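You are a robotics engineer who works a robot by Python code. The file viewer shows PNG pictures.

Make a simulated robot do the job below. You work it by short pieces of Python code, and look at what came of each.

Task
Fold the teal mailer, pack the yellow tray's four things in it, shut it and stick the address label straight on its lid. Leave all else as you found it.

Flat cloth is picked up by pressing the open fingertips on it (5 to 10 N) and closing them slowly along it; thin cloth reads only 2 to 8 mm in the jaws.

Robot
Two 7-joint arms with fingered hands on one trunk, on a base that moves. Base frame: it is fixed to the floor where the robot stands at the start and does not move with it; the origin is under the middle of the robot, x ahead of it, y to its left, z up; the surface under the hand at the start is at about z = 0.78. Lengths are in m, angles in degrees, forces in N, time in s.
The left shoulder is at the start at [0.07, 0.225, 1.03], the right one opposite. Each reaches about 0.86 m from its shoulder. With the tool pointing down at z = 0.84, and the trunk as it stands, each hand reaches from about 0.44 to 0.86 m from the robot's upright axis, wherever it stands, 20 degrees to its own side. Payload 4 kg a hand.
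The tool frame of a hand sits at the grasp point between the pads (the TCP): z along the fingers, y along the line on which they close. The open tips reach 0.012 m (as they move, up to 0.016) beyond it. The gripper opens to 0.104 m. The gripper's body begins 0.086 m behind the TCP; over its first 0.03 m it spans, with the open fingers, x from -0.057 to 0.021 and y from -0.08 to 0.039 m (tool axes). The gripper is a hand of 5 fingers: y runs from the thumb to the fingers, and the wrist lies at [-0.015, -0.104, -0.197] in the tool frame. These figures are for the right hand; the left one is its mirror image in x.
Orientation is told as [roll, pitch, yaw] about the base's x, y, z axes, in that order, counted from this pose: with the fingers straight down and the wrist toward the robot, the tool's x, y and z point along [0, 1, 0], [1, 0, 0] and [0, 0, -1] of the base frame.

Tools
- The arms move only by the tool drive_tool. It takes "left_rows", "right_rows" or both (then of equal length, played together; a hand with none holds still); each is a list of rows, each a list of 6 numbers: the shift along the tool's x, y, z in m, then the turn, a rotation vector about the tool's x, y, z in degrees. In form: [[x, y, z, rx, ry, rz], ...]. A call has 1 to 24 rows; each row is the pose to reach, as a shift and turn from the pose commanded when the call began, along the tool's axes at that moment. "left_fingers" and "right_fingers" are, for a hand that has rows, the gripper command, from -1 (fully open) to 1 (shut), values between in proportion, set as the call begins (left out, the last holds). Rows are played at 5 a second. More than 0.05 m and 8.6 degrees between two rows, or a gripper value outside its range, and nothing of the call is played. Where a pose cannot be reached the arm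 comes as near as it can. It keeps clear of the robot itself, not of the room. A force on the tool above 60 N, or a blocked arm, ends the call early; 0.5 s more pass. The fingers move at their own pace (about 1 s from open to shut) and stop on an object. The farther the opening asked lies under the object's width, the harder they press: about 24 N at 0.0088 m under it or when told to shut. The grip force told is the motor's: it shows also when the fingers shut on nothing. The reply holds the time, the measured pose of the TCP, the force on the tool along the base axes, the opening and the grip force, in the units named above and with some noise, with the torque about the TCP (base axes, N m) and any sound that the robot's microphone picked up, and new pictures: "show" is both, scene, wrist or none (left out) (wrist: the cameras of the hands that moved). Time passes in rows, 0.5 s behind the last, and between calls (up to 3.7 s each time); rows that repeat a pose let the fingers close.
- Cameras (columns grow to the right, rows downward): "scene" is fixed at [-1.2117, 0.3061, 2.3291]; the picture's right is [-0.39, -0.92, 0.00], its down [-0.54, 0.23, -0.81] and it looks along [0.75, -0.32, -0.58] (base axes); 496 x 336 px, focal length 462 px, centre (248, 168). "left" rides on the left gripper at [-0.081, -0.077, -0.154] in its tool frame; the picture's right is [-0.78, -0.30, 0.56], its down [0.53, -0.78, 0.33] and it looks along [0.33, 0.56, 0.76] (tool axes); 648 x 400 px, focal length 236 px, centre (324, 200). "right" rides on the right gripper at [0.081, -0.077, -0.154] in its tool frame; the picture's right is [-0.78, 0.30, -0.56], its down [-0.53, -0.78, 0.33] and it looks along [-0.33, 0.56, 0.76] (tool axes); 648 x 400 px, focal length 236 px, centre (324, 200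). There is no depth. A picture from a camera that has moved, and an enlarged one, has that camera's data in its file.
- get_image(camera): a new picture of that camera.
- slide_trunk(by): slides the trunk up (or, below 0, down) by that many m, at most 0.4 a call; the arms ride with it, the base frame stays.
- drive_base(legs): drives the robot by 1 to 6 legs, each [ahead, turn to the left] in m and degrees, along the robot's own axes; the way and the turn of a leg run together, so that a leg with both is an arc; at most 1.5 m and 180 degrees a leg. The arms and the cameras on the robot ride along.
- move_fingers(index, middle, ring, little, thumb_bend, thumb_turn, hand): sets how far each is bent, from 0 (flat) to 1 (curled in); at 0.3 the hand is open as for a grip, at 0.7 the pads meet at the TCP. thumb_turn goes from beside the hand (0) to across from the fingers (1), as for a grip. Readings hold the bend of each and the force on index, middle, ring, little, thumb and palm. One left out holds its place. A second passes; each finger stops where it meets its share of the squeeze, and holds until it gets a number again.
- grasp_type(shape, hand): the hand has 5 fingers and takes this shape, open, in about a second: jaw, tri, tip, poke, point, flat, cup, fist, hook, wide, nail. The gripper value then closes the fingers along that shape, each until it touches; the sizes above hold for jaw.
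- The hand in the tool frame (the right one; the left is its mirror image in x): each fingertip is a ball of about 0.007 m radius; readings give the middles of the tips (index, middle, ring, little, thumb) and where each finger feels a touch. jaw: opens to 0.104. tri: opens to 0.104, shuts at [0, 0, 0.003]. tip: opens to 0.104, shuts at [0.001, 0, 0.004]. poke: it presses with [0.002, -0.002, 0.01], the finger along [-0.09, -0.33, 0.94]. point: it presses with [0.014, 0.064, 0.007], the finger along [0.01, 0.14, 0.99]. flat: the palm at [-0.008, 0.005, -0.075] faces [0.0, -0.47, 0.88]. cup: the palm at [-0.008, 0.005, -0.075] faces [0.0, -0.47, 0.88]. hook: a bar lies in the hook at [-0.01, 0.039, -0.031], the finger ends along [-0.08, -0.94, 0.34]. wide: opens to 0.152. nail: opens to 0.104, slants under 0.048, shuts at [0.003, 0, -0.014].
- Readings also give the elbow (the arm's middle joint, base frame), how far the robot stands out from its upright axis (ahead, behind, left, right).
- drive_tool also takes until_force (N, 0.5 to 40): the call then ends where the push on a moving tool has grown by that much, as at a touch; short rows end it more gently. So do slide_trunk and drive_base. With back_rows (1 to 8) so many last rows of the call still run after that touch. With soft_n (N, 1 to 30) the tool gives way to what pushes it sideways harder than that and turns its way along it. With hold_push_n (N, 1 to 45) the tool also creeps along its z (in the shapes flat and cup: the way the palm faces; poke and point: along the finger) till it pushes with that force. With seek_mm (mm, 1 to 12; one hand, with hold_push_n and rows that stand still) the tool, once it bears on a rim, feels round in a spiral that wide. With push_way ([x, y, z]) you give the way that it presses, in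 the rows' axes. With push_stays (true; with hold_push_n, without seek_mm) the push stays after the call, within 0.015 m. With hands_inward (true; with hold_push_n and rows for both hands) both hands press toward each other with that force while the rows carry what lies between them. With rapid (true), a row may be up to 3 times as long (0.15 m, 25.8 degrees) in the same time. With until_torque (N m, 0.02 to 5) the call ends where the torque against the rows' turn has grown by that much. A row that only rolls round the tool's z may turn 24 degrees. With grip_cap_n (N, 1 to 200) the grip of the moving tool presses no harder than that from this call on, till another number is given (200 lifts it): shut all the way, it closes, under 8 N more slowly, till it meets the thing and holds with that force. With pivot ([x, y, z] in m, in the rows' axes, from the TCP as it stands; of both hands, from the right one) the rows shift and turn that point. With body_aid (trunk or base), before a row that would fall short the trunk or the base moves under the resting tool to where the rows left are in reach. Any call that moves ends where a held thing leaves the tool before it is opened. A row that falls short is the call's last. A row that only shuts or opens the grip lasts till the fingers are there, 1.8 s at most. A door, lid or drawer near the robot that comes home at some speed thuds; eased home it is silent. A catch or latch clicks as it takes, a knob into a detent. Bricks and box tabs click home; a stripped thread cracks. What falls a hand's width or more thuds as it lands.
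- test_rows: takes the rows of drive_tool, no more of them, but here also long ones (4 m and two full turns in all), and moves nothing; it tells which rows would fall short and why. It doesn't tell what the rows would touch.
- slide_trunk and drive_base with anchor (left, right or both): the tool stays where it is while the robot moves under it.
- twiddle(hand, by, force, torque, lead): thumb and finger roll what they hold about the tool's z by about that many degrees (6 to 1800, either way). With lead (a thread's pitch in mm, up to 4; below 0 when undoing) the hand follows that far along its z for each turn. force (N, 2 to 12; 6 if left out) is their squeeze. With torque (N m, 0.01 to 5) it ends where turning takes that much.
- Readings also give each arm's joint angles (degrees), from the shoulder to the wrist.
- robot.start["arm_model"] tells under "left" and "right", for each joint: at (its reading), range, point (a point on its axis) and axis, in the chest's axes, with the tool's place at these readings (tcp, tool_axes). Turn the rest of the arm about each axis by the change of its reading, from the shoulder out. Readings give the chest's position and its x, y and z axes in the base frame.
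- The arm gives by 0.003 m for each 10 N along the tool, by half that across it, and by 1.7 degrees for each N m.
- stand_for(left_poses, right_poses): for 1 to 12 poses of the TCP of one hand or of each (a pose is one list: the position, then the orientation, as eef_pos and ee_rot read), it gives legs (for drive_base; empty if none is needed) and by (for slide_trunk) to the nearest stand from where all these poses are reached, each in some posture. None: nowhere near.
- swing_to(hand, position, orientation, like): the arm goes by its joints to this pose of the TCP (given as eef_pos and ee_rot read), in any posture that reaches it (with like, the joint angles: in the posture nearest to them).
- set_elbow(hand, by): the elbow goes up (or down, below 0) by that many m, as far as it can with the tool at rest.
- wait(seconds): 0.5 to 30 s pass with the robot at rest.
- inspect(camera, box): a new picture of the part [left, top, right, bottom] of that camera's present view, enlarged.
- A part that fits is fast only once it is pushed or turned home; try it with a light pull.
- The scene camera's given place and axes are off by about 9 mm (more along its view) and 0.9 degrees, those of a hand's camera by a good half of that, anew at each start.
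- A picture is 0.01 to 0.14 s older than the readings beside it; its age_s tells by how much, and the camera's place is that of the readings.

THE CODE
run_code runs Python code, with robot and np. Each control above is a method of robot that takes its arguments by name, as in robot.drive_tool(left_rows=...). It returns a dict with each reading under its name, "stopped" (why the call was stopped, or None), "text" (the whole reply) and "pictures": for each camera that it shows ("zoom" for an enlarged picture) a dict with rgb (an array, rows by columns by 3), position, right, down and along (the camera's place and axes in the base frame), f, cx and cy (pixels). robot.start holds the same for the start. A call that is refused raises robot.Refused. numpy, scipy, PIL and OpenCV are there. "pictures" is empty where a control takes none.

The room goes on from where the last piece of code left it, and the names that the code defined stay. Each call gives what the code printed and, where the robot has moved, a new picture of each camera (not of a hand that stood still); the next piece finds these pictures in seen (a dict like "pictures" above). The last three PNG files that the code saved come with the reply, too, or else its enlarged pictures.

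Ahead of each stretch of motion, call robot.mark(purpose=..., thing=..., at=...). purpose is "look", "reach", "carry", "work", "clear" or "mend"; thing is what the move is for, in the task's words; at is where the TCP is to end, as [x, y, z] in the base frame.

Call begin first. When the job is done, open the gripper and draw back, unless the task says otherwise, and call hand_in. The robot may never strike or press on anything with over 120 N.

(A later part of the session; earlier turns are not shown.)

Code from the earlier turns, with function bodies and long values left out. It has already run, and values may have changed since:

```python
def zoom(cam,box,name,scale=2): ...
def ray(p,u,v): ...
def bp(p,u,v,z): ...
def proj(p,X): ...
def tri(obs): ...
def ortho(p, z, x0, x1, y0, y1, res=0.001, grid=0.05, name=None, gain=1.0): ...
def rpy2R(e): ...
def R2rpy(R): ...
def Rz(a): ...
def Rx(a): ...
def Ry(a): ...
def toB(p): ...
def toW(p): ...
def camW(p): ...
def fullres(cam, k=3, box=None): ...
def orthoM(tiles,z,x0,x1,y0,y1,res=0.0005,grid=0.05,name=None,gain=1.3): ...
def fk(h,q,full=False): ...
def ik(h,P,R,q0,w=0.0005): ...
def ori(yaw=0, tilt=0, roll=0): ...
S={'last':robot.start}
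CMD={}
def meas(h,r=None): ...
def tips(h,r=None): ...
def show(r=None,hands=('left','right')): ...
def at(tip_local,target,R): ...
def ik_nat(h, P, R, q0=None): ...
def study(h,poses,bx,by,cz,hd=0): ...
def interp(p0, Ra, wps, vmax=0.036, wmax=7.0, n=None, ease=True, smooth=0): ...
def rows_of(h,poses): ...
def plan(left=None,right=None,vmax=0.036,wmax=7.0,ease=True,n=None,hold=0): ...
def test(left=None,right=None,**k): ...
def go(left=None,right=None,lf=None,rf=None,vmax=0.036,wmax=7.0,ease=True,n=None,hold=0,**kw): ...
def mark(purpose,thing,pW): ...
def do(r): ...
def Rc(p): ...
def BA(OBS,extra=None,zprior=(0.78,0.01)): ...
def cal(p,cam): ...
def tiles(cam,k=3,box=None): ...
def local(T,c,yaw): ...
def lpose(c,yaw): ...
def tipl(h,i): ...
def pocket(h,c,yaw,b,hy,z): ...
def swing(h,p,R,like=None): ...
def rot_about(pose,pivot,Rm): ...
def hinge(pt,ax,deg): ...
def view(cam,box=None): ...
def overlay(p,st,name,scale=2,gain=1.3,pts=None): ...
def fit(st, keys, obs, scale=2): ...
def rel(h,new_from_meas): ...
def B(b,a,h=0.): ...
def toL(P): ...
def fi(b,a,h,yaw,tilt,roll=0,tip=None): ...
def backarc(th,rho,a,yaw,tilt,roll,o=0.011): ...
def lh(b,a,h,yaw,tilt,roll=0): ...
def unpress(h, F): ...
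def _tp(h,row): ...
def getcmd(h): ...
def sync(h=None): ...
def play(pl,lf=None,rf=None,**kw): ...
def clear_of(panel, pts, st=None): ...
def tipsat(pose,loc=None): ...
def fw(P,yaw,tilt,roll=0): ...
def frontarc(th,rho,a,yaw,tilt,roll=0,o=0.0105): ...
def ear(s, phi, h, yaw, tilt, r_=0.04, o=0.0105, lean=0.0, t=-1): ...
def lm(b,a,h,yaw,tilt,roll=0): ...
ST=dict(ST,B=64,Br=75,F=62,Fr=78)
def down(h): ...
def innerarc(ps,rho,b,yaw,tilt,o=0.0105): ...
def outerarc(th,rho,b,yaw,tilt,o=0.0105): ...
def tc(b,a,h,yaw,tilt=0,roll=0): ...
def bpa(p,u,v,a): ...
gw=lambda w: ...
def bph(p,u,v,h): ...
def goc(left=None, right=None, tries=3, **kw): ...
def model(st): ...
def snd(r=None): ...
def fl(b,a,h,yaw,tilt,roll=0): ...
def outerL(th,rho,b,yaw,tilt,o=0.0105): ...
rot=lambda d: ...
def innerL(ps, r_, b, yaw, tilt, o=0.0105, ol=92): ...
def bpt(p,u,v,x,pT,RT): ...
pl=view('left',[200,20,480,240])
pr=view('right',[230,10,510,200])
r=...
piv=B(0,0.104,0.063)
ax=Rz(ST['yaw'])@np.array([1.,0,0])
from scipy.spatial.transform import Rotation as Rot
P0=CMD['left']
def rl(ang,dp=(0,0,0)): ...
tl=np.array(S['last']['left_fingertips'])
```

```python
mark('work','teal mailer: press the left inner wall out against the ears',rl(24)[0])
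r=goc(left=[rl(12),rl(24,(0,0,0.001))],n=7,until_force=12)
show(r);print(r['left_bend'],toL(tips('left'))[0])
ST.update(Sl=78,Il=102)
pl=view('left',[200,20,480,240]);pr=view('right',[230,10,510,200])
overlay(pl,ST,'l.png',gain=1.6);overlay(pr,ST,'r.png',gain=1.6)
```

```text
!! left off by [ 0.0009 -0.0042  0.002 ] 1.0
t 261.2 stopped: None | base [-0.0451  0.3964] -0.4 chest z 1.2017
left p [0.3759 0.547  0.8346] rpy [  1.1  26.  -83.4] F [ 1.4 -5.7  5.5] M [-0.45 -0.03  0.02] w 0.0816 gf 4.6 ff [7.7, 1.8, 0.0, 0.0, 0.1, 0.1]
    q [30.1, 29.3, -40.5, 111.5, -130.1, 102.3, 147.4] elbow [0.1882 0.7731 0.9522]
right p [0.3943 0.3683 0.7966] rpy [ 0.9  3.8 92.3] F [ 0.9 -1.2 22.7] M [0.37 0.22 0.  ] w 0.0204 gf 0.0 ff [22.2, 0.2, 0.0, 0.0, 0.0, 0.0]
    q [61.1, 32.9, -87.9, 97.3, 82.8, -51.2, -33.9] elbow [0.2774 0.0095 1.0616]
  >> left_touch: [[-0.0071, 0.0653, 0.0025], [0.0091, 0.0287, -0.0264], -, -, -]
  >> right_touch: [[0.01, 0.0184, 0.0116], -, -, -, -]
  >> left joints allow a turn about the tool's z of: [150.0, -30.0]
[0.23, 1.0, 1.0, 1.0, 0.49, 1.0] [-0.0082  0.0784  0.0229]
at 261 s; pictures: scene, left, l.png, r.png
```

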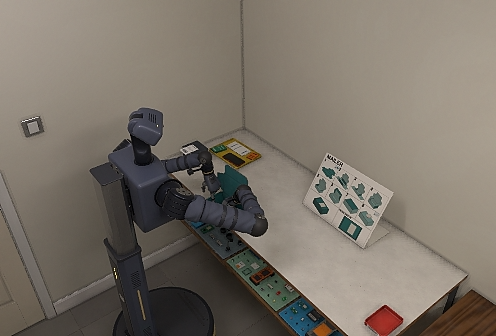

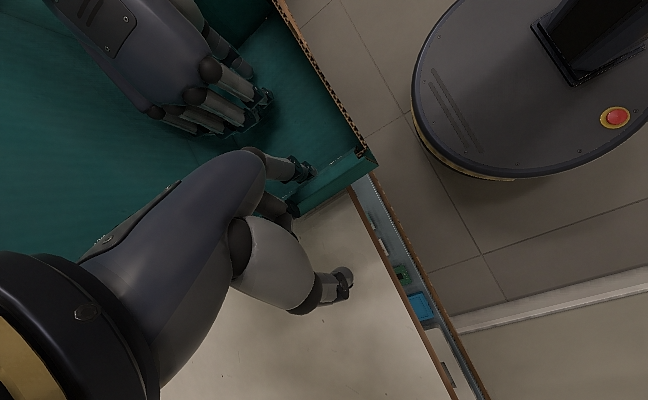

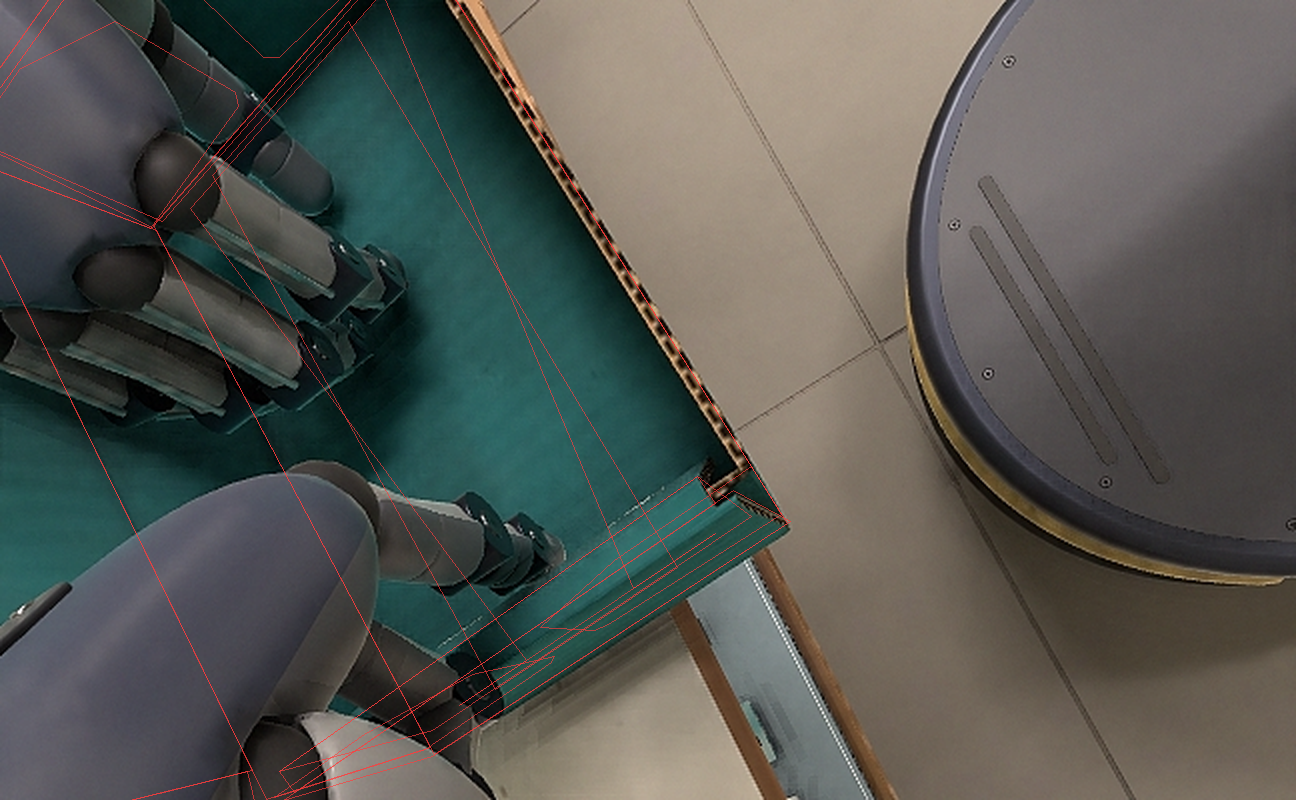

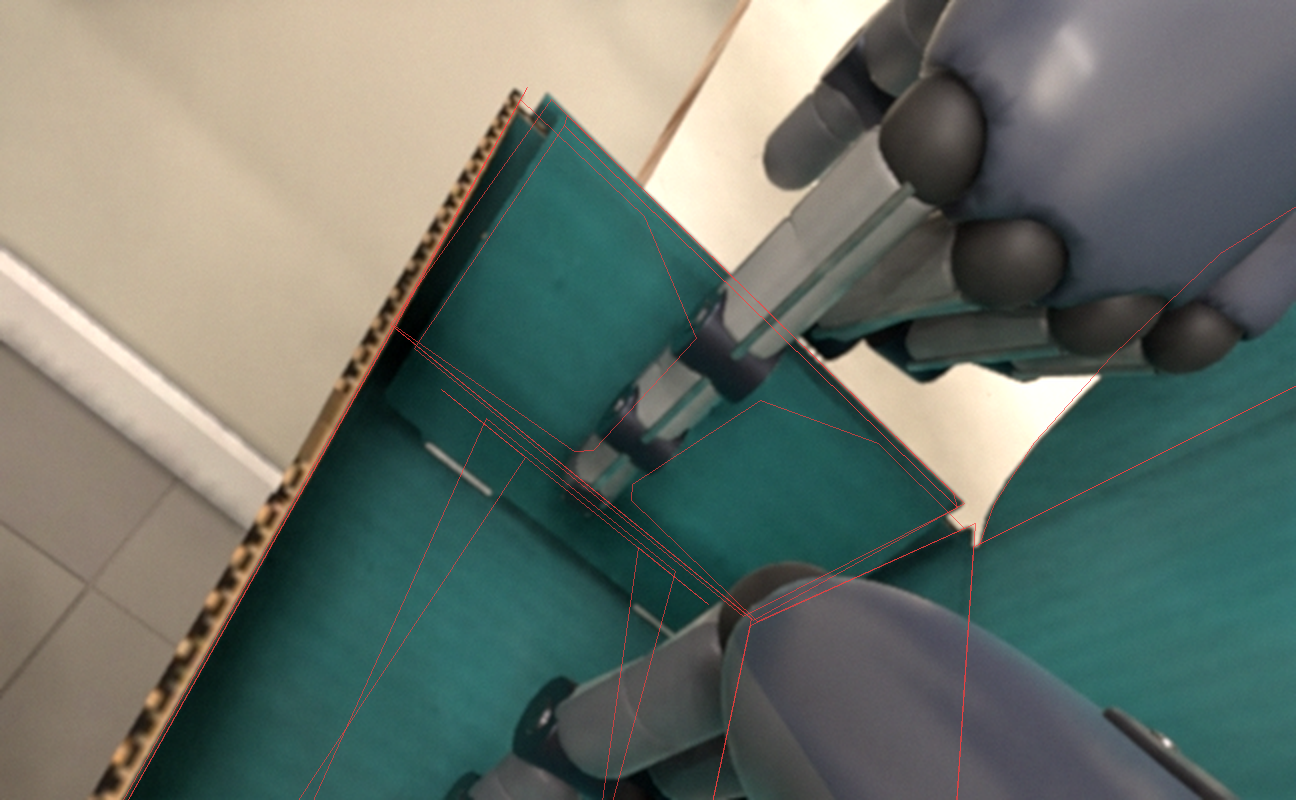

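```python
p,R=CMD['left']
g=(p+Rz(ST['yaw'])@np.array([0,0.014,0.007]),R)
r=goc(left=[g],n=5,until_force=14)
show(r);print(r['left_bend'],toL(tips('left'))[0])
pl=view('left',[200,20,480,240]);pr=view('right',[230,10,510,200])
overlay(pl,ST,'l.png',gain=1.6);overlay(pr,ST,'r.png',gain=1.6)
```

```text
!! left off by [-0.0006 -0.0059 -0.0006] 0.5
t 262.7 stopped: None | base [-0.0451  0.3964] -0.4 chest z 1.2018
left p [0.3733 0.5592 0.839 ] rpy [  1.2  26.5 -83.4] F [  0.5 -10.   -1.1] M [-0.2  -0.03  0.08] w 0.0853 gf 4.7 ff [9.2, 0.1, 0.0, 0.0, 0.0, 0.0]
    q [29.8, 31.1, -39.5, 112.7, -129.1, 102.9, 147.0] elbow [0.1854 0.7796 0.9582]
right p [0.3935 0.37   0.7964] rpy [ 0.9  3.4 92.2] F [-1.4  2.8 20.6] M [ 0.51  0.26 -0.02] w 0.0215 gf 0.2 ff [20.7, 0.0, 0.1, 0.0, 0.1, 0.0]
    q [61.0, 32.8, -87.7, 97.3, 83.2, -51.1, -34.1] elbow [0.2774 0.0095 1.0616]
  >> left_touch: [[-0.0076, 0.069, 0.0003], -, -, -, -]
  >> right_touch: [[0.01, 0.0227, 0.0135], -, -, -, -]
  >> left joints allow a turn about the tool's z of: [350.0, -40.0]
[0.2, 1.0, 1.0, 1.0, 0.52, 1.0] [-0.0095  0.0866  0.0266]
at 263 s; pictures: scene, left, l.png, r.png
```

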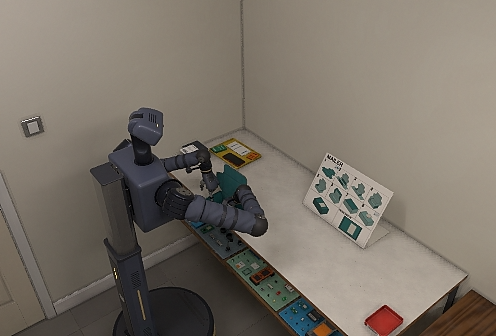

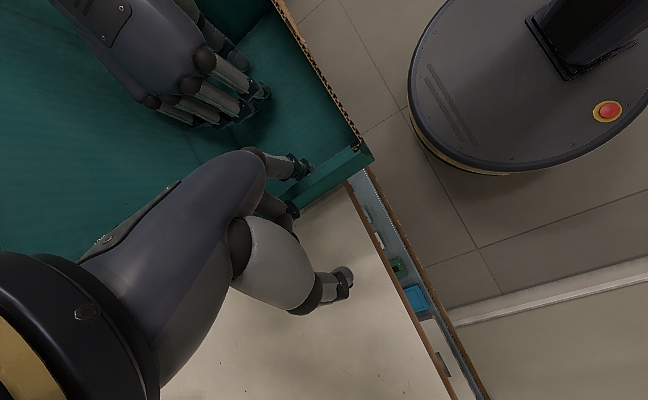

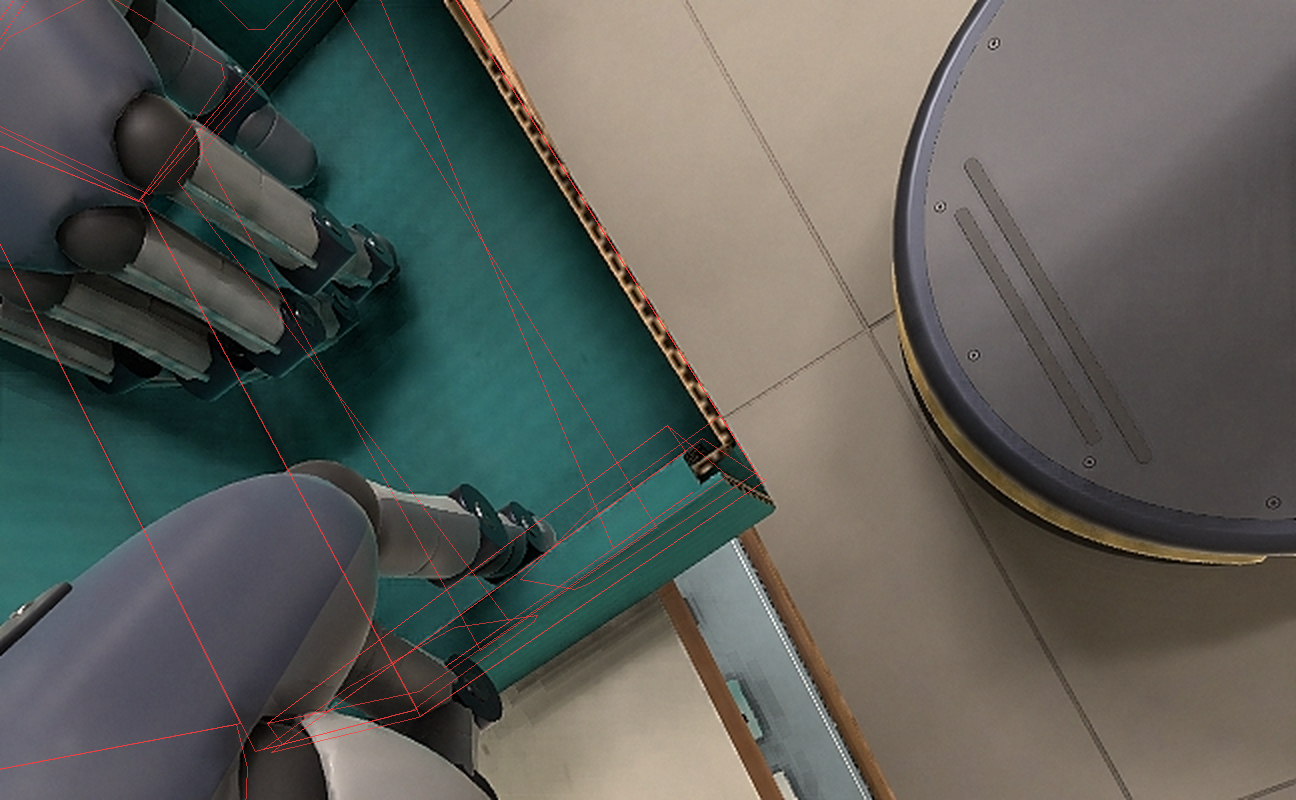

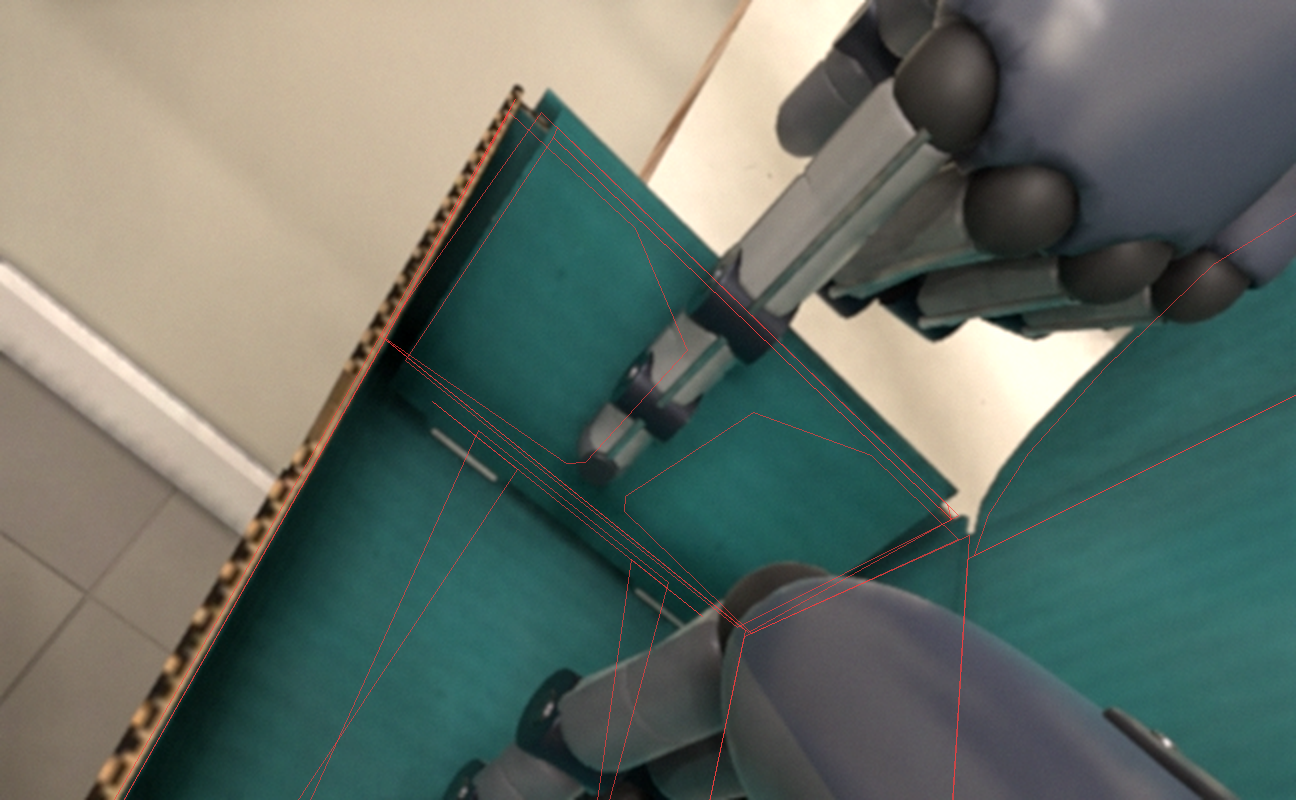

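```python
print(model(ST)[0].keys())
for k,v in model(ST)[0].items(): print(k,np.round(toL(v),4).tolist())
for u,v in [(432,430),(496,479),(637,590),(682,624)]: print(bph(pr,u,v,0.001))
print('corner F top',bph(pr,517,87,0.0635),'B top',bph(pr,968,517,0.0635),'wall top',bph(pr,548,90,0.066),bph(pr,957,491,0.066))
print('left cam base corner',bph(pl,774,507,-0.002))
```

```text
dict_keys(['base', 'F', 'Fl', 'Fr', 'B', 'Bl', 'Br', 'Ol', 'Sl', 'Il', 'Or', 'Sr', 'Ir', 'L', 'Wl', 'Wr', 'T', 'slots', 'sc'])
base [[-0.062, -0.103, -0.0011], [-0.062, 0.103, -0.0011], [0.062, 0.103, -0.0011], [0.062, -0.103, -0.0011]]
F [[-0.062, -0.1005, -0.0011], [-0.068, -0.1005, 0.0621], [-0.068, 0.1005, 0.0621], [-0.062, 0.1005, -0.0011]]
Fl [[-0.0622, 0.1005, 0.0014], [-0.0677, 0.1005, 0.0596], [-0.0361, 0.1005, 0.0601], [-0.0105, 0.1005, 0.049], [-0.0068, 0.1005, 0.0101], [-0.01, 0.1005, 0.0063]]
Fr [[-0.0622, -0.1005, 0.0014], [-0.0677, -0.1005, 0.0596], [-0.0361, -0.1005, 0.0601], [-0.0105, -0.1005, 0.049], [-0.0068, -0.1005, 0.0101], [-0.01, -0.1005, 0.0063]]
B [[0.062, -0.1005, -0.0011], [0.0676, -0.1005, 0.0621], [0.0676, 0.1005, 0.0621], [0.062, 0.1005, -0.0011]]
Bl [[0.0622, 0.1005, 0.0014], [0.0674, 0.1005, 0.0597], [0.0358, 0.1005, 0.06], [0.0102, 0.1005, 0.0487], [0.0068, 0.1005, 0.0099], [0.0099, 0.1005, 0.0061]]
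Br [[0.0622, -0.1005, 0.0014], [0.0674, -0.1005, 0.0597], [0.0358, -0.1005, 0.06], [0.0102, -0.1005, 0.0487], [0.0068, -0.1005, 0.0099], [0.0099, -0.1005, 0.0061]]
Ol [[-0.063, 0.103, -0.0011], [-0.063, 0.103, 0.0624], [0.063, 0.103, 0.0624], [0.063, 0.103, -0.0011]]
Sl [[-0.059, 0.103, 0.0624], [-0.059, 0.0971, 0.0636], [0.059, 0.0971, 0.0636], [0.059, 0.103, 0.0624]]
Il [[-0.059, 0.0971, 0.0636], [-0.056, 0.0971, 0.0026], [0.056, 0.0971, 0.0026], [0.059, 0.0971, 0.0636]]
Or [[-0.063, -0.103, -0.0011], [-0.063, -0.103, 0.0624], [0.063, -0.103, 0.0624], [0.063, -0.103, -0.0011]]
Sr [[-0.059, -0.103, 0.0624], [-0.059, -0.0971, 0.0636], [0.059, -0.0971, 0.0636], [0.059, -0.103, 0.0624]]
Ir [[-0.059, -0.0971, 0.0636], [-0.056, -0.0971, 0.0026], [0.056, -0.0971, 0.0026], [0.059, -0.0971, 0.0636]]
L [[0.0676, -0.0925, 0.0621], [0.0693, -0.0925, 0.1826], [0.0693, 0.0925, 0.1826], [0.0676, 0.0925, 0.0621]]
Wl [[0.0677, 0.0925, 0.0636], [0.0692, 0.0925, 0.1746], [0.069, 0.1465, 0.1556], [0.0684, 0.1465, 0.1146], [0.0681, 0.133, 0.0926], [0.0678, 0.118, 0.0756], [0.0677, 0.104, 0.0666]]
Wr [[0.0677, -0.0925, 0.0636], [0.0692, -0.0925, 0.1746], [0.0784, -0.1457, 0.1555], [0.0778, -0.1457, 0.1145], [0.0752, -0.1324, 0.0925], [0.0723, -0.1176, 0.0756], [0.0697, -0.1038, 0.0666]]
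T [[0.0693, -0.0875, 0.1826], [0.0698, -0.0875, 0.2186], [0.07, -0.082, 0.2326], [0.0701, -0.067, 0.2386], [0.0701, 0.067, 0.2386], [0.07, 0.082, 0.2326], [0.0698, 0.0875, 0.2186], [0.0693, 0.0875, 0.1826]]
slots [[-0.0324, -0.097, 0.0001], [0.0324, -0.097, 0.0001], [0.0324, 0.097, 0.0001], [-0.0324, 0.097, 0.0001]]
sc [[-0.0456, -0.0949, 0.0001], [-0.0192, -0.0949, 0.0001], [0.0192, -0.0949, 0.0001], [0.0456, -0.0949, 0.0001], [0.0192, 0.0949, 0.0001], [0.0456, 0.0949, 0.0001], [-0.0456, 0.0949, 0.0001], [-0.0192, 0.0949, 0.0001]]
[-0.0429  0.086   0.001 ]
[-0.0237  0.0863  0.001 ]
[0.023  0.0861 0.001 ]
[0.0391 0.0865 0.001 ]
corner F top [-0.0691  0.1014  0.0635] B top [0.0649 0.1032 0.0635] wall top [-0.0643  0.1033  0.066 ] [0.0571 0.1031 0.066 ]
left cam base corner [-0.0612  0.1099 -0.002 ]
at 263 s; pictures: none, as the robot has not moved
```

```python
p,R=CMD['left'];print(toL(p))
g=(B(-0.004,0.150,0.0445),R)
r=goc(left=[(B(-0.004,0.151,0.054),R),g],n=5,until_force=20)
show(r);print(r['left_bend'],toL(tips('left'))[0])
pl=view('left',[200,20,480,240]);pr=view('right',[230,10,510,200])
overlay(pl,ST,'l.png',gain=1.6);overlay(pr,ST,'r.png',gain=1.6)
```

```text
[-0.0041  0.158   0.0572]
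!! left off by [-0.0007 -0.0041  0.0055] 1.6
t 264.2 stopped: None | base [-0.0451  0.3964] -0.4 chest z 1.2005
left p [0.3741 0.553  0.8325] rpy [  1.5  25.5 -83.3] F [-2.1 -2.2 13.4] M [-0.81 -0.15  0.01] w 0.0815 gf 8.4 ff [7.9, 9.2, 0.0, 0.0, 0.1, 0.0]
    q [29.2, 30.4, -39.9, 111.9, -129.8, 101.3, 146.6] elbow [0.1824 0.7761 0.9551]
right p [0.3928 0.372  0.7955] rpy [ 0.8  3.4 92.2] F [ 0.9  8.3 20.1] M [ 0.49  0.18 -0.08] w 0.021 gf 0.0 ff [20.1, 0.0, 0.0, 0.0, 0.0, 0.0]
    q [60.8, 32.6, -87.8, 97.1, 82.8, -50.8, -33.8] elbow [0.2777 0.01   1.0635]
  >> left_touch: [[-0.0076, 0.0653, 0.0021], [0.0105, 0.0281, -0.0267], -, -, -]
  >> right_touch: [[0.0084, 0.0199, 0.0123], -, -, -, -]
  >> left joints allow a turn about the tool's z of: [150.0, -30.0]
[0.23, 1.0, 1.0, 1.0, 0.5, 1.0] [-0.0091  0.084   0.0217]
at 264 s; pictures: scene, left, l.png, r.png
```

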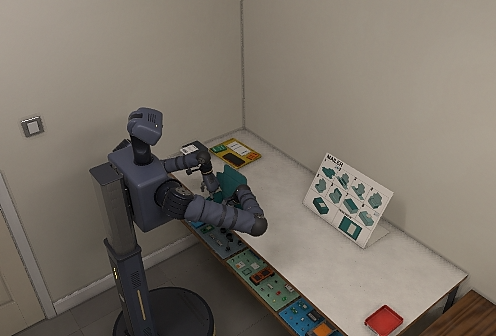

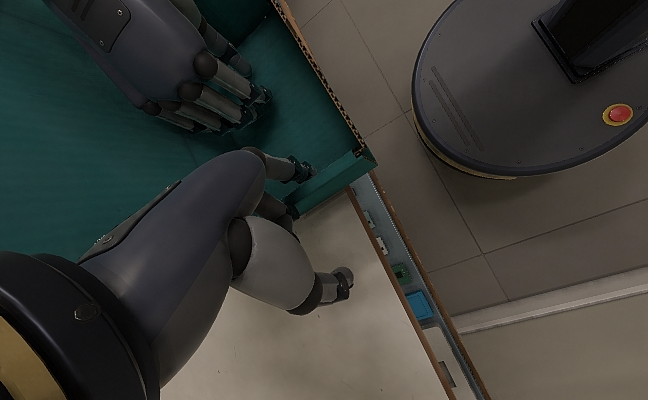

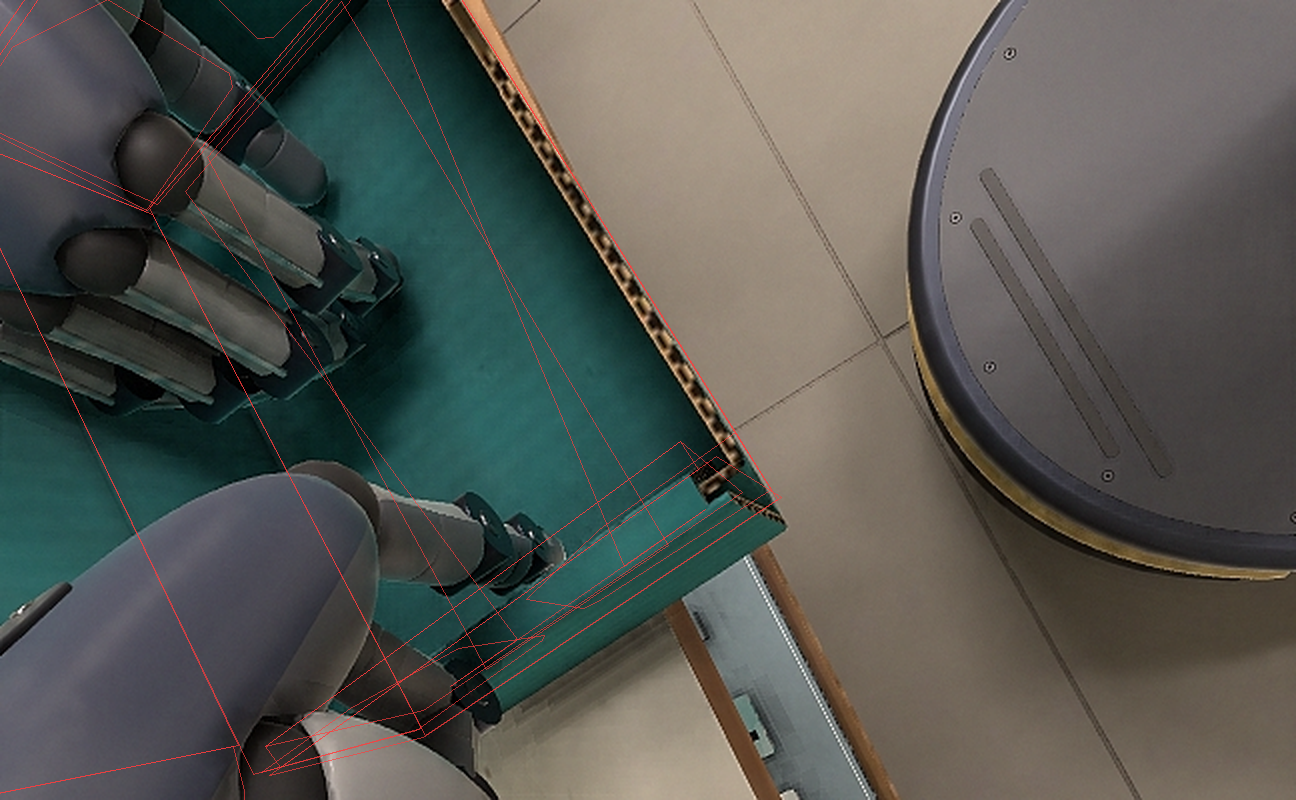

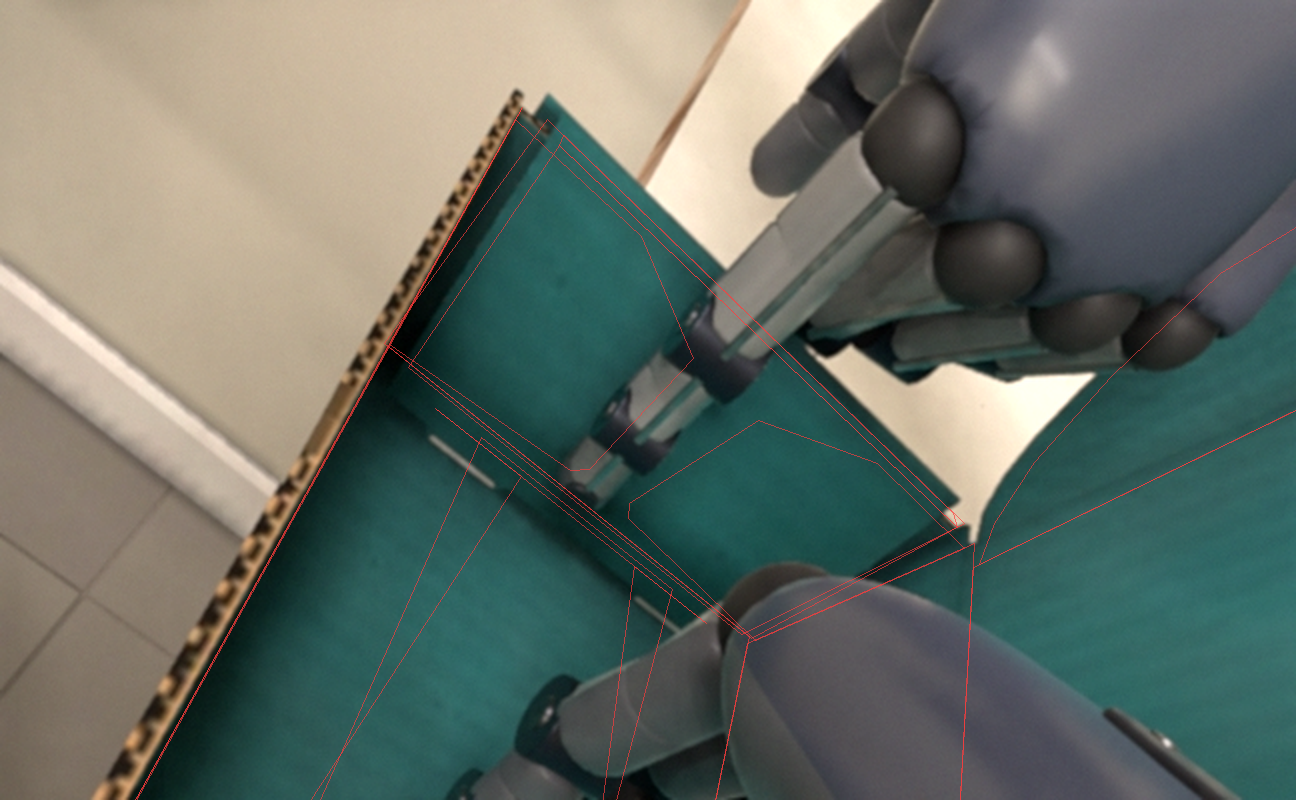

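```python
r=do(robot.grasp_type(shape='tip',hand='left'))
show(r,['left']);print(r['left_bend'],r['left_fingertips'],toL(tips('left'))[0])
```

```text
t 265.1 stopped: None | base [-0.0452  0.3964] -0.4 chest z 1.2005
left p [0.3738 0.554  0.8327] rpy [  1.6  25.3 -83.5] F [-4.3 -0.  16. ] M [-0.87 -0.19 -0.15] w 0.0978 gf 0.0 ff [6.6, 18.6, 0.0, 0.0, 0.0, 0.1]
    q [29.1, 30.6, -39.7, 112.1, -129.7, 101.1, 146.4] elbow [0.1802 0.7773 0.9562]
  >> left_touch: [[-0.0049, 0.0656, 0.0014], [0.0103, 0.03, -0.0274], -, -, -]
  >> right_touch: [[0.0103, 0.0117, 0.011], [-0.0079, 0.0155, 0.0106], -, -, -]
[0.23, 0.98, 0.96, 0.97, 0.35, 0.97] [[-0.0054, 0.0688, -0.0021], [0.0078, -0.0078, -0.0544], [0.0247, -0.0088, -0.0558], [0.0366, -0.009, -0.0626], [-0.0001, -0.0585, 0.0012]] [-0.0081  0.0837  0.0226]
at 265 s; pictures: scene, left
```

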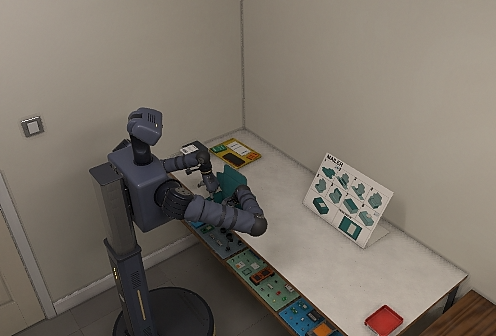

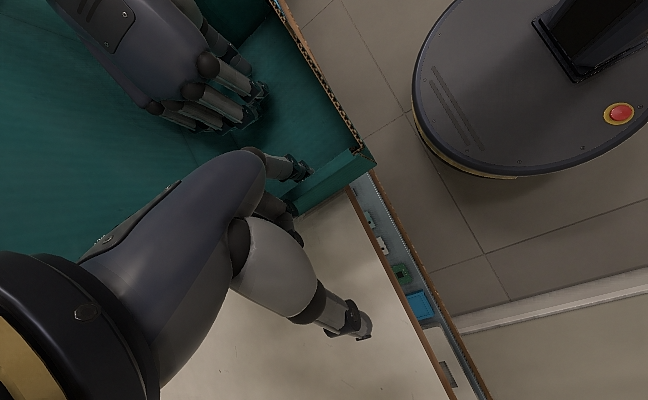

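```python
p,R=CMD['left']
g=(p+Rz(ST['yaw'])@np.array([0,0.002,0.002]),R)
r=goc(left=[g],lf=gw(0.07),n=2,hold=3)
show(r);print(r['left_bend'],r['left_fingertips'],toL(tips('left'))[0])
pl=view('left',[200,20,480,240]);pr=view('right',[230,10,510,200])
overlay(pl,ST,'l.png',gain=1.6);overlay(pr,ST,'r.png',gain=1.6)
```

```text
!! left off by [-0.0012 -0.0022  0.0064] 2.3
t 268.8 stopped: None | base [-0.0452  0.3964] -0.4 chest z 1.201
left p [0.3735 0.557  0.8354] rpy [  2.   24.9 -83.2] F [-4.8 -1.3 14. ] M [-1.11 -0.38 -0.06] w 0.071 gf 0.0 ff [17.7, 28.6, 0.1, 0.1, 0.1, 0.1]
    q [28.9, 31.1, -39.3, 112.6, -129.4, 100.9, 146.3] elbow [0.1818 0.7815 0.9542]
right p [0.3926 0.3675 0.7957] rpy [ 0.7  4.  92.3] F [-0.3 -2.2 19.9] M [0.35 0.1  0.09] w 0.0239 gf 0.0 ff [11.2, 8.6, 0.0, 0.0, 0.0, 0.1]
    q [60.9, 32.8, -87.9, 97.2, 82.5, -51.3, -33.9] elbow [0.2762 0.009  1.0619]
  >> left_mean force: [-4.01, 1.86, 12.14]
  >> left_touch: [[0.0013, 0.0538, 0.0013], [0.0113, 0.0333, -0.0271], -, -, -]
  >> right_mean force: [-1.8, 0.99, 21.71]
  >> right_touch: [[0.0098, 0.0193, 0.0105], [-0.0083, 0.0162, 0.0109], -, -, -]
  >> left joints allow a turn about the tool's z of: [150.0, -30.0]
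[0.33, 0.96, 0.95, 0.96, 0.43, 0.99] [[0.0001, 0.0583, 0.0001], [0.0076, -0.0085, -0.0499], [0.0245, -0.0073, -0.0549], [0.0355, -0.0079, -0.0612], [0.0005, -0.0438, 0.0032]] [-0.0028  0.0972  0.0283]
at 269 s; pictures: scene, right, left, l.png, r.png
```

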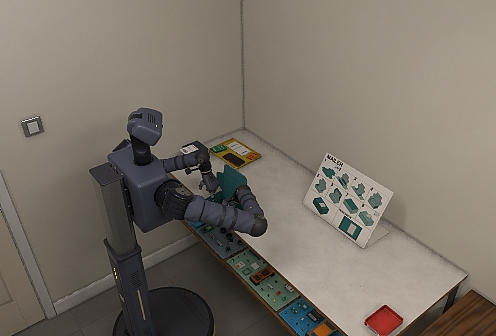

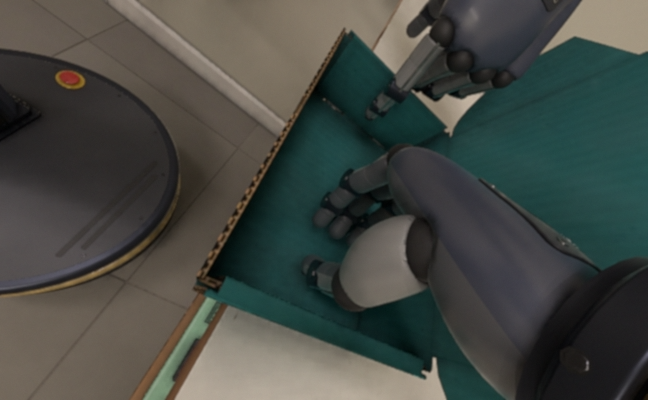

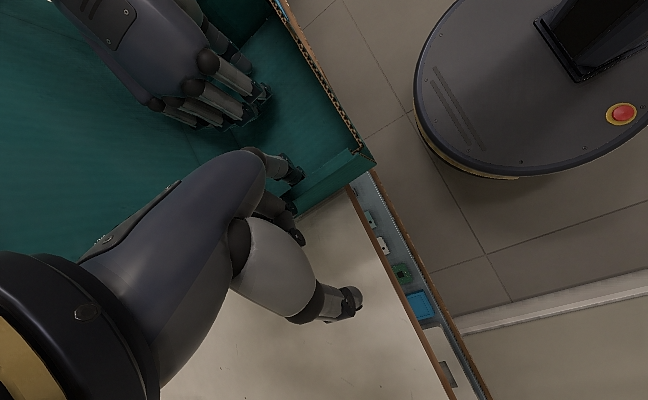

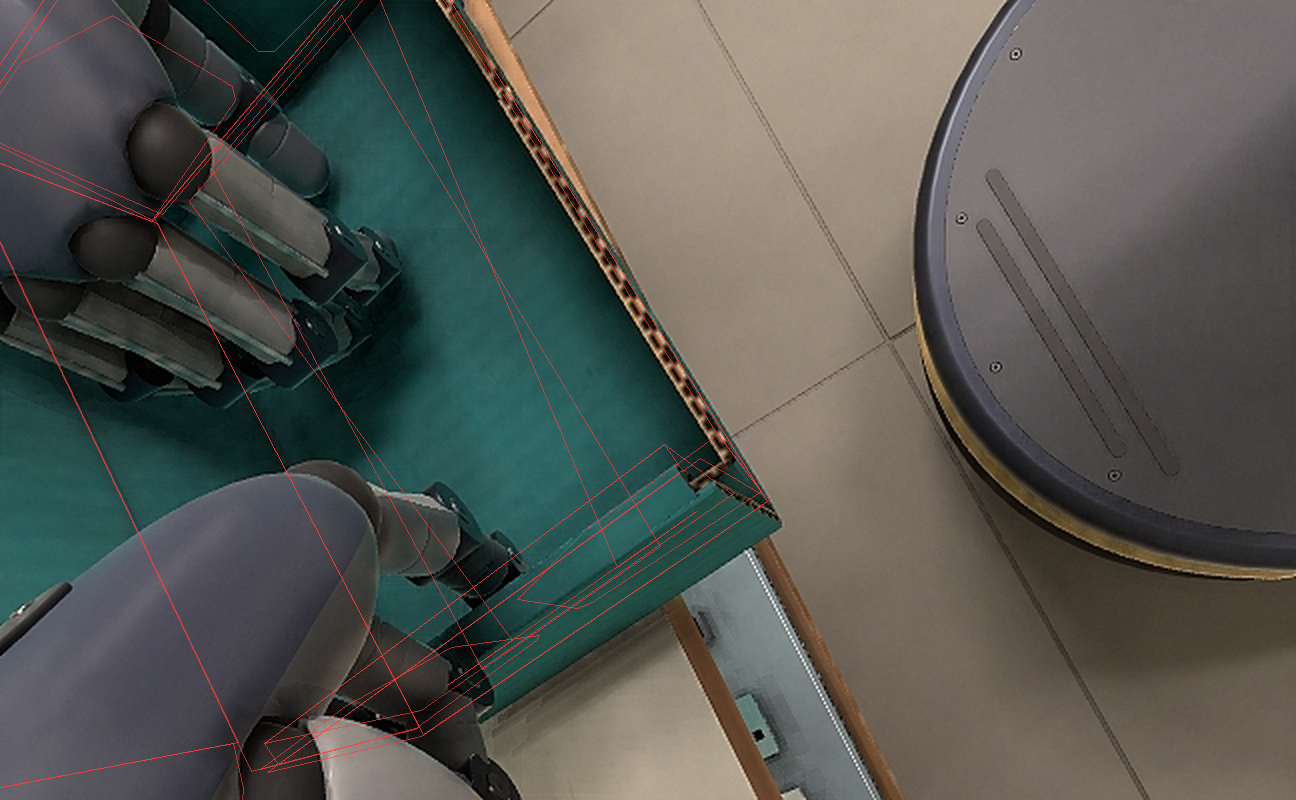

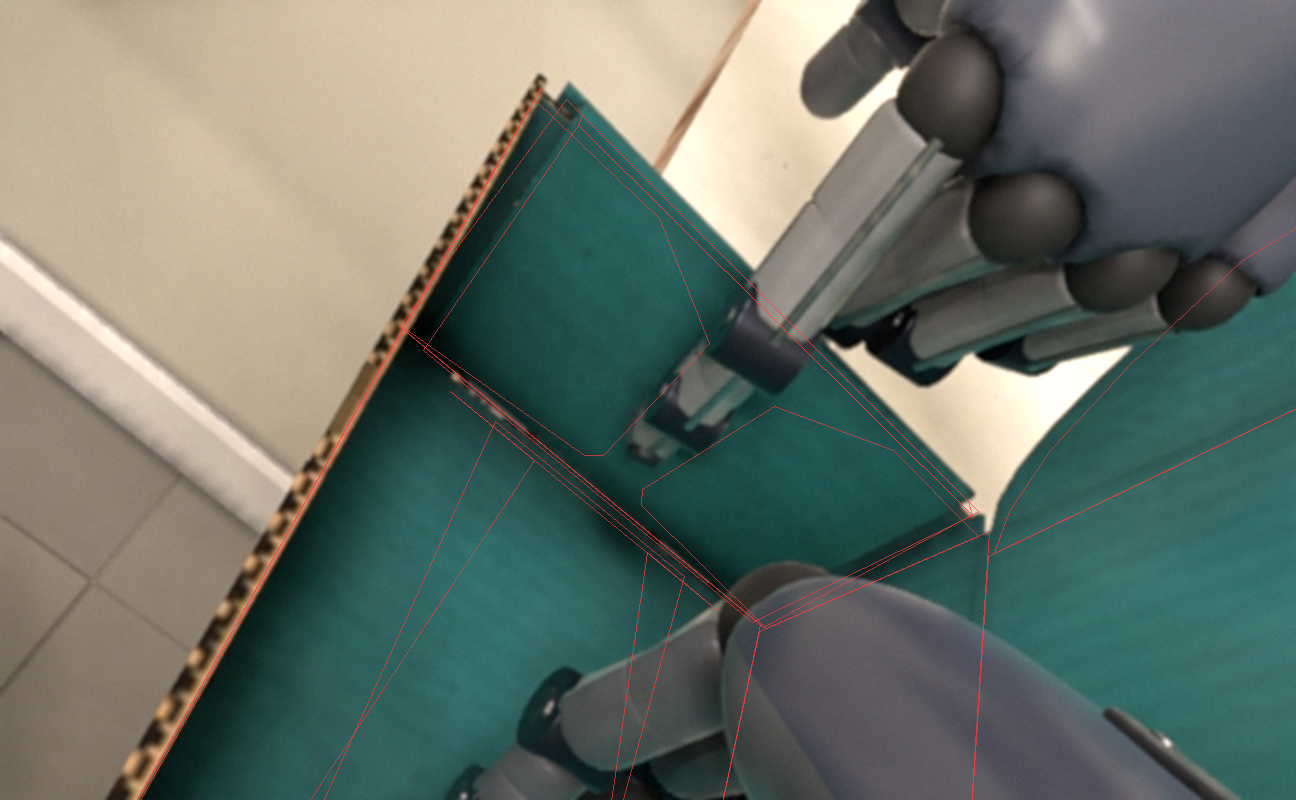

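```python
pm,Rm_=meas('left');R=CMD['left'][1]
Z=Rz(ST['yaw'])
g1=(pm+Z@np.array([0,-0.002,0.008]),R);g2=(pm+Z@np.array([0,-0.0104,0.009]),R)
mark('work','teal mailer: press the left wall\'s tabs home',g2[0]-[0,0,0.006])
r=goc(left=[g1,g2],lf=gw(0.102),n=5)
show(r,['left']);print(r['left_bend'],r['left_fingertips'],toL(tips('left'))[0])
pl=view('left',[200,20,480,240]);pr=view('right',[230,10,510,200])
overlay(pl,ST,'l.png',gain=1.6);overlay(pr,None,'r.png',gain=1.6)
```

```text
t 270.3 stopped: None | base [-0.0451  0.3964] -0.4 chest z 1.2018
left p [0.3753 0.5471 0.8446] rpy [  1.1  27.  -83.4] F [ 0.5 -0.2  0.6] M [-0.01 -0.02  0.04] w 0.0957 gf 0.1 ff [1.0, 0.0, 0.0, 0.1, 0.0, 0.0]
    q [31.3, 28.8, -40.8, 112.3, -130.0, 104.6, 148.8] elbow [0.1925 0.7664 0.9543]
  >> left_touch: [[-0.0006, 0.0392, 0.0087], -, -, -, -]
  >> right_touch: [[0.01, 0.024, 0.0137], -, -, -, -]
  >> left joints allow a turn about the tool's z of: [150.0, -30.0]
[0.38, 0.93, 0.95, 0.96, 0.33, 0.97] [[0.0006, 0.045, 0.0066], [0.0087, -0.0046, -0.0472], [0.0245, -0.0073, -0.0549], [0.0363, -0.0082, -0.0614], [-0.0004, -0.0584, 0.0011]] [-0.0019  0.1029  0.0358]
at 272 s; pictures: scene, right, left, l.png, r.png
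```

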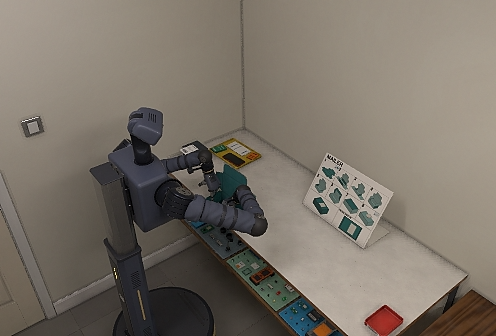

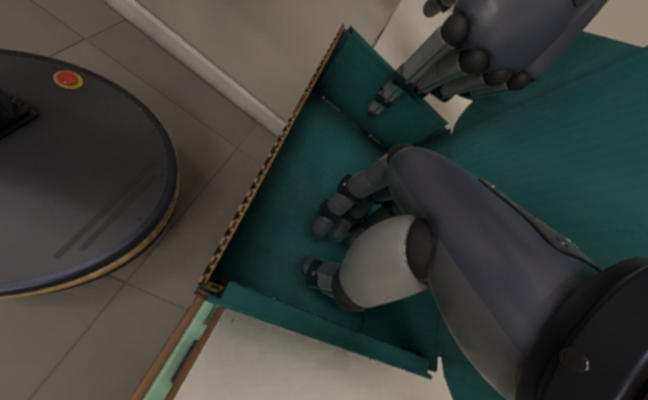

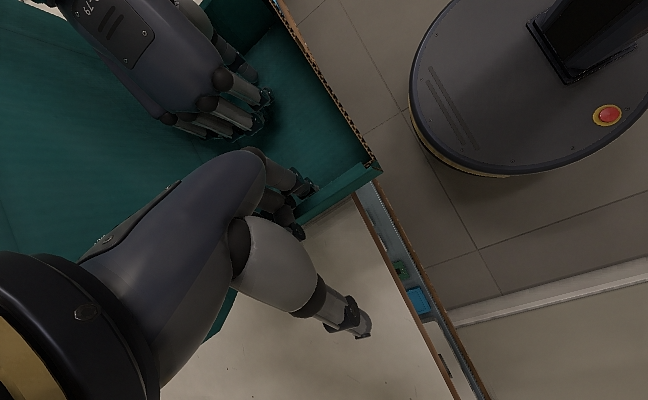

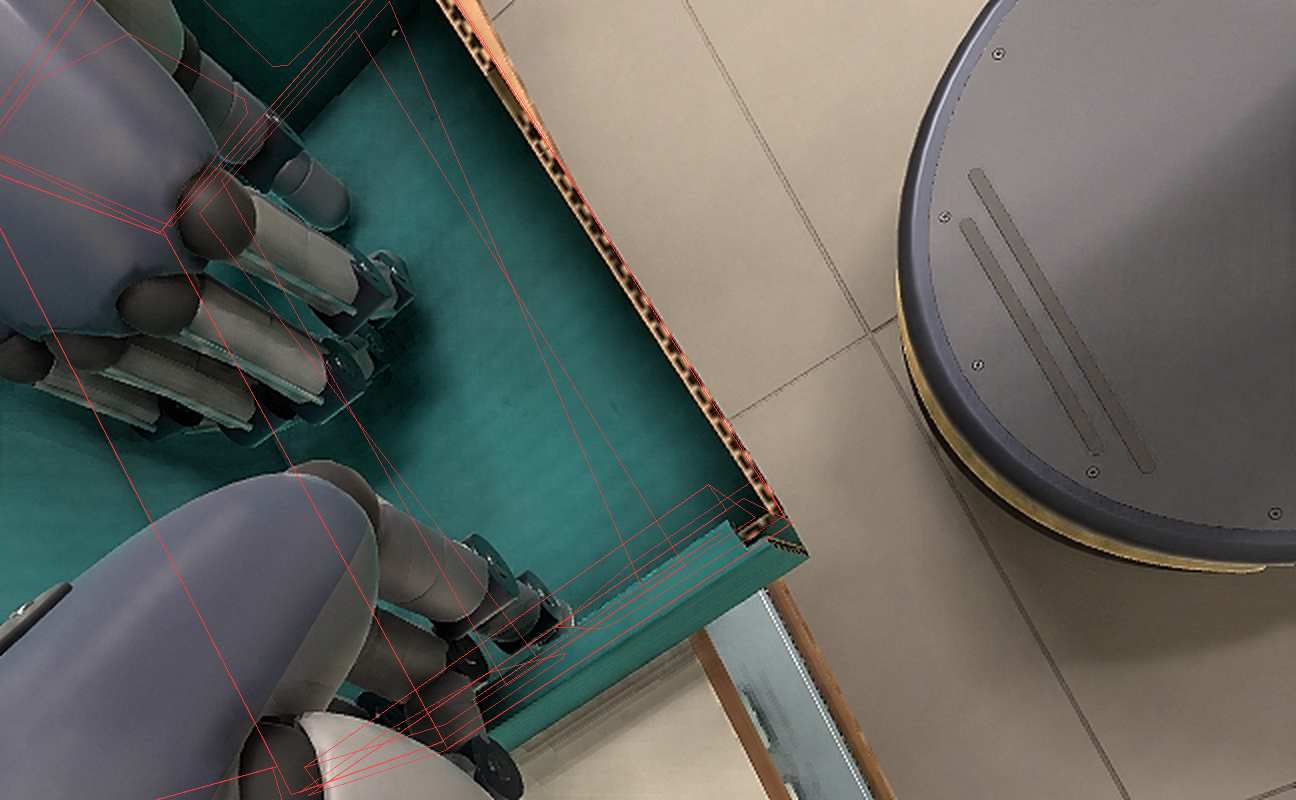

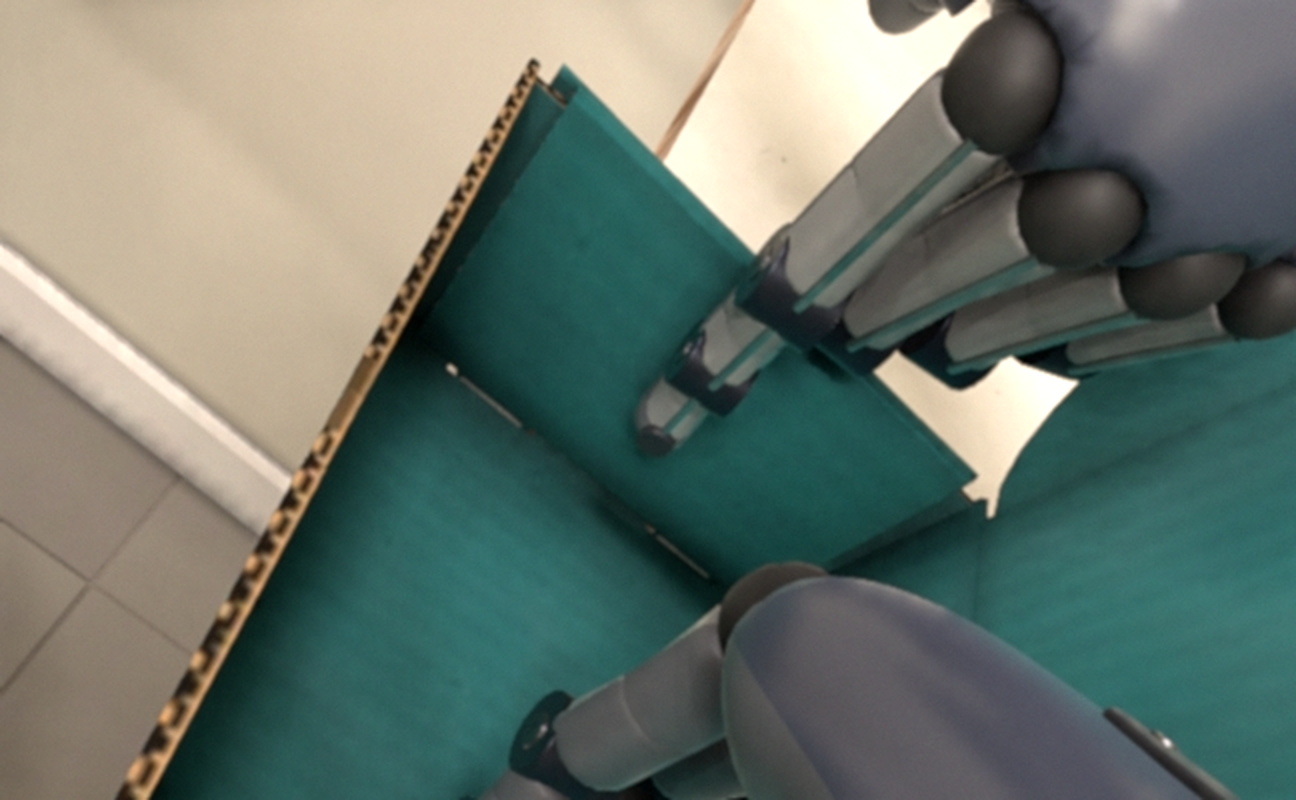

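```python
obs=[(pl,'Ol',0,805,551),(pl,'F',2,775,513),(pr,'F',2,535,66),(pr,'B',2,990,500),(pl,'Sl',0,768,538),(pl,'Sl',1,745,547),(pr,'Sl',1,573,84),(pr,'Sl',2,976,478)]
ST=fit(ST,['x','y','yaw','Ol','Sl','F','B'],obs)
overlay(pl,ST,'l.png',gain=1.6);overlay(pr,ST,'r.png',gain=1.6)
print(toL(model(ST)[0]['Sl']))
pm,Rm_=meas('left');print(toL(pm),toL(pm+Rm_@np.array([0.011,0.027,-0.030])),toL(tips('left'))[0])
```

```text
{'x': 0.3878, 'y': 0.4146, 'tilt': 0, 'B': 85.3, 'L': 4.3, 'yaw': 4.0, 'roll': 0, 'Or': 90, 'Br': 90, 'Wr': -10.1, 'F': 86.0, 'Fr': 90, 'Sr': 78, 'Ir': 102, 'Fl': 90, 'Bl': 90, 'Ol': 86.2, 'Sl': 92.9, 'Il': 102} res [  6.2  -8.    1.1  -7.3  14.   -9.1  -0.1   0.1  -6.8  18.4  -0.2 -16.7   7.4   1.1  -7.1  -2.1]
[[-0.059   0.1072  0.0623]
 [-0.059   0.1012  0.0624]
 [ 0.059   0.1012  0.0624]
 [ 0.059   0.1072  0.0623]]
[-0.0032  0.133   0.0621] [0.0089 0.0957 0.0768] [-0.0008  0.096   0.0358]
at 272 s; pictures: l.png, r.png
```

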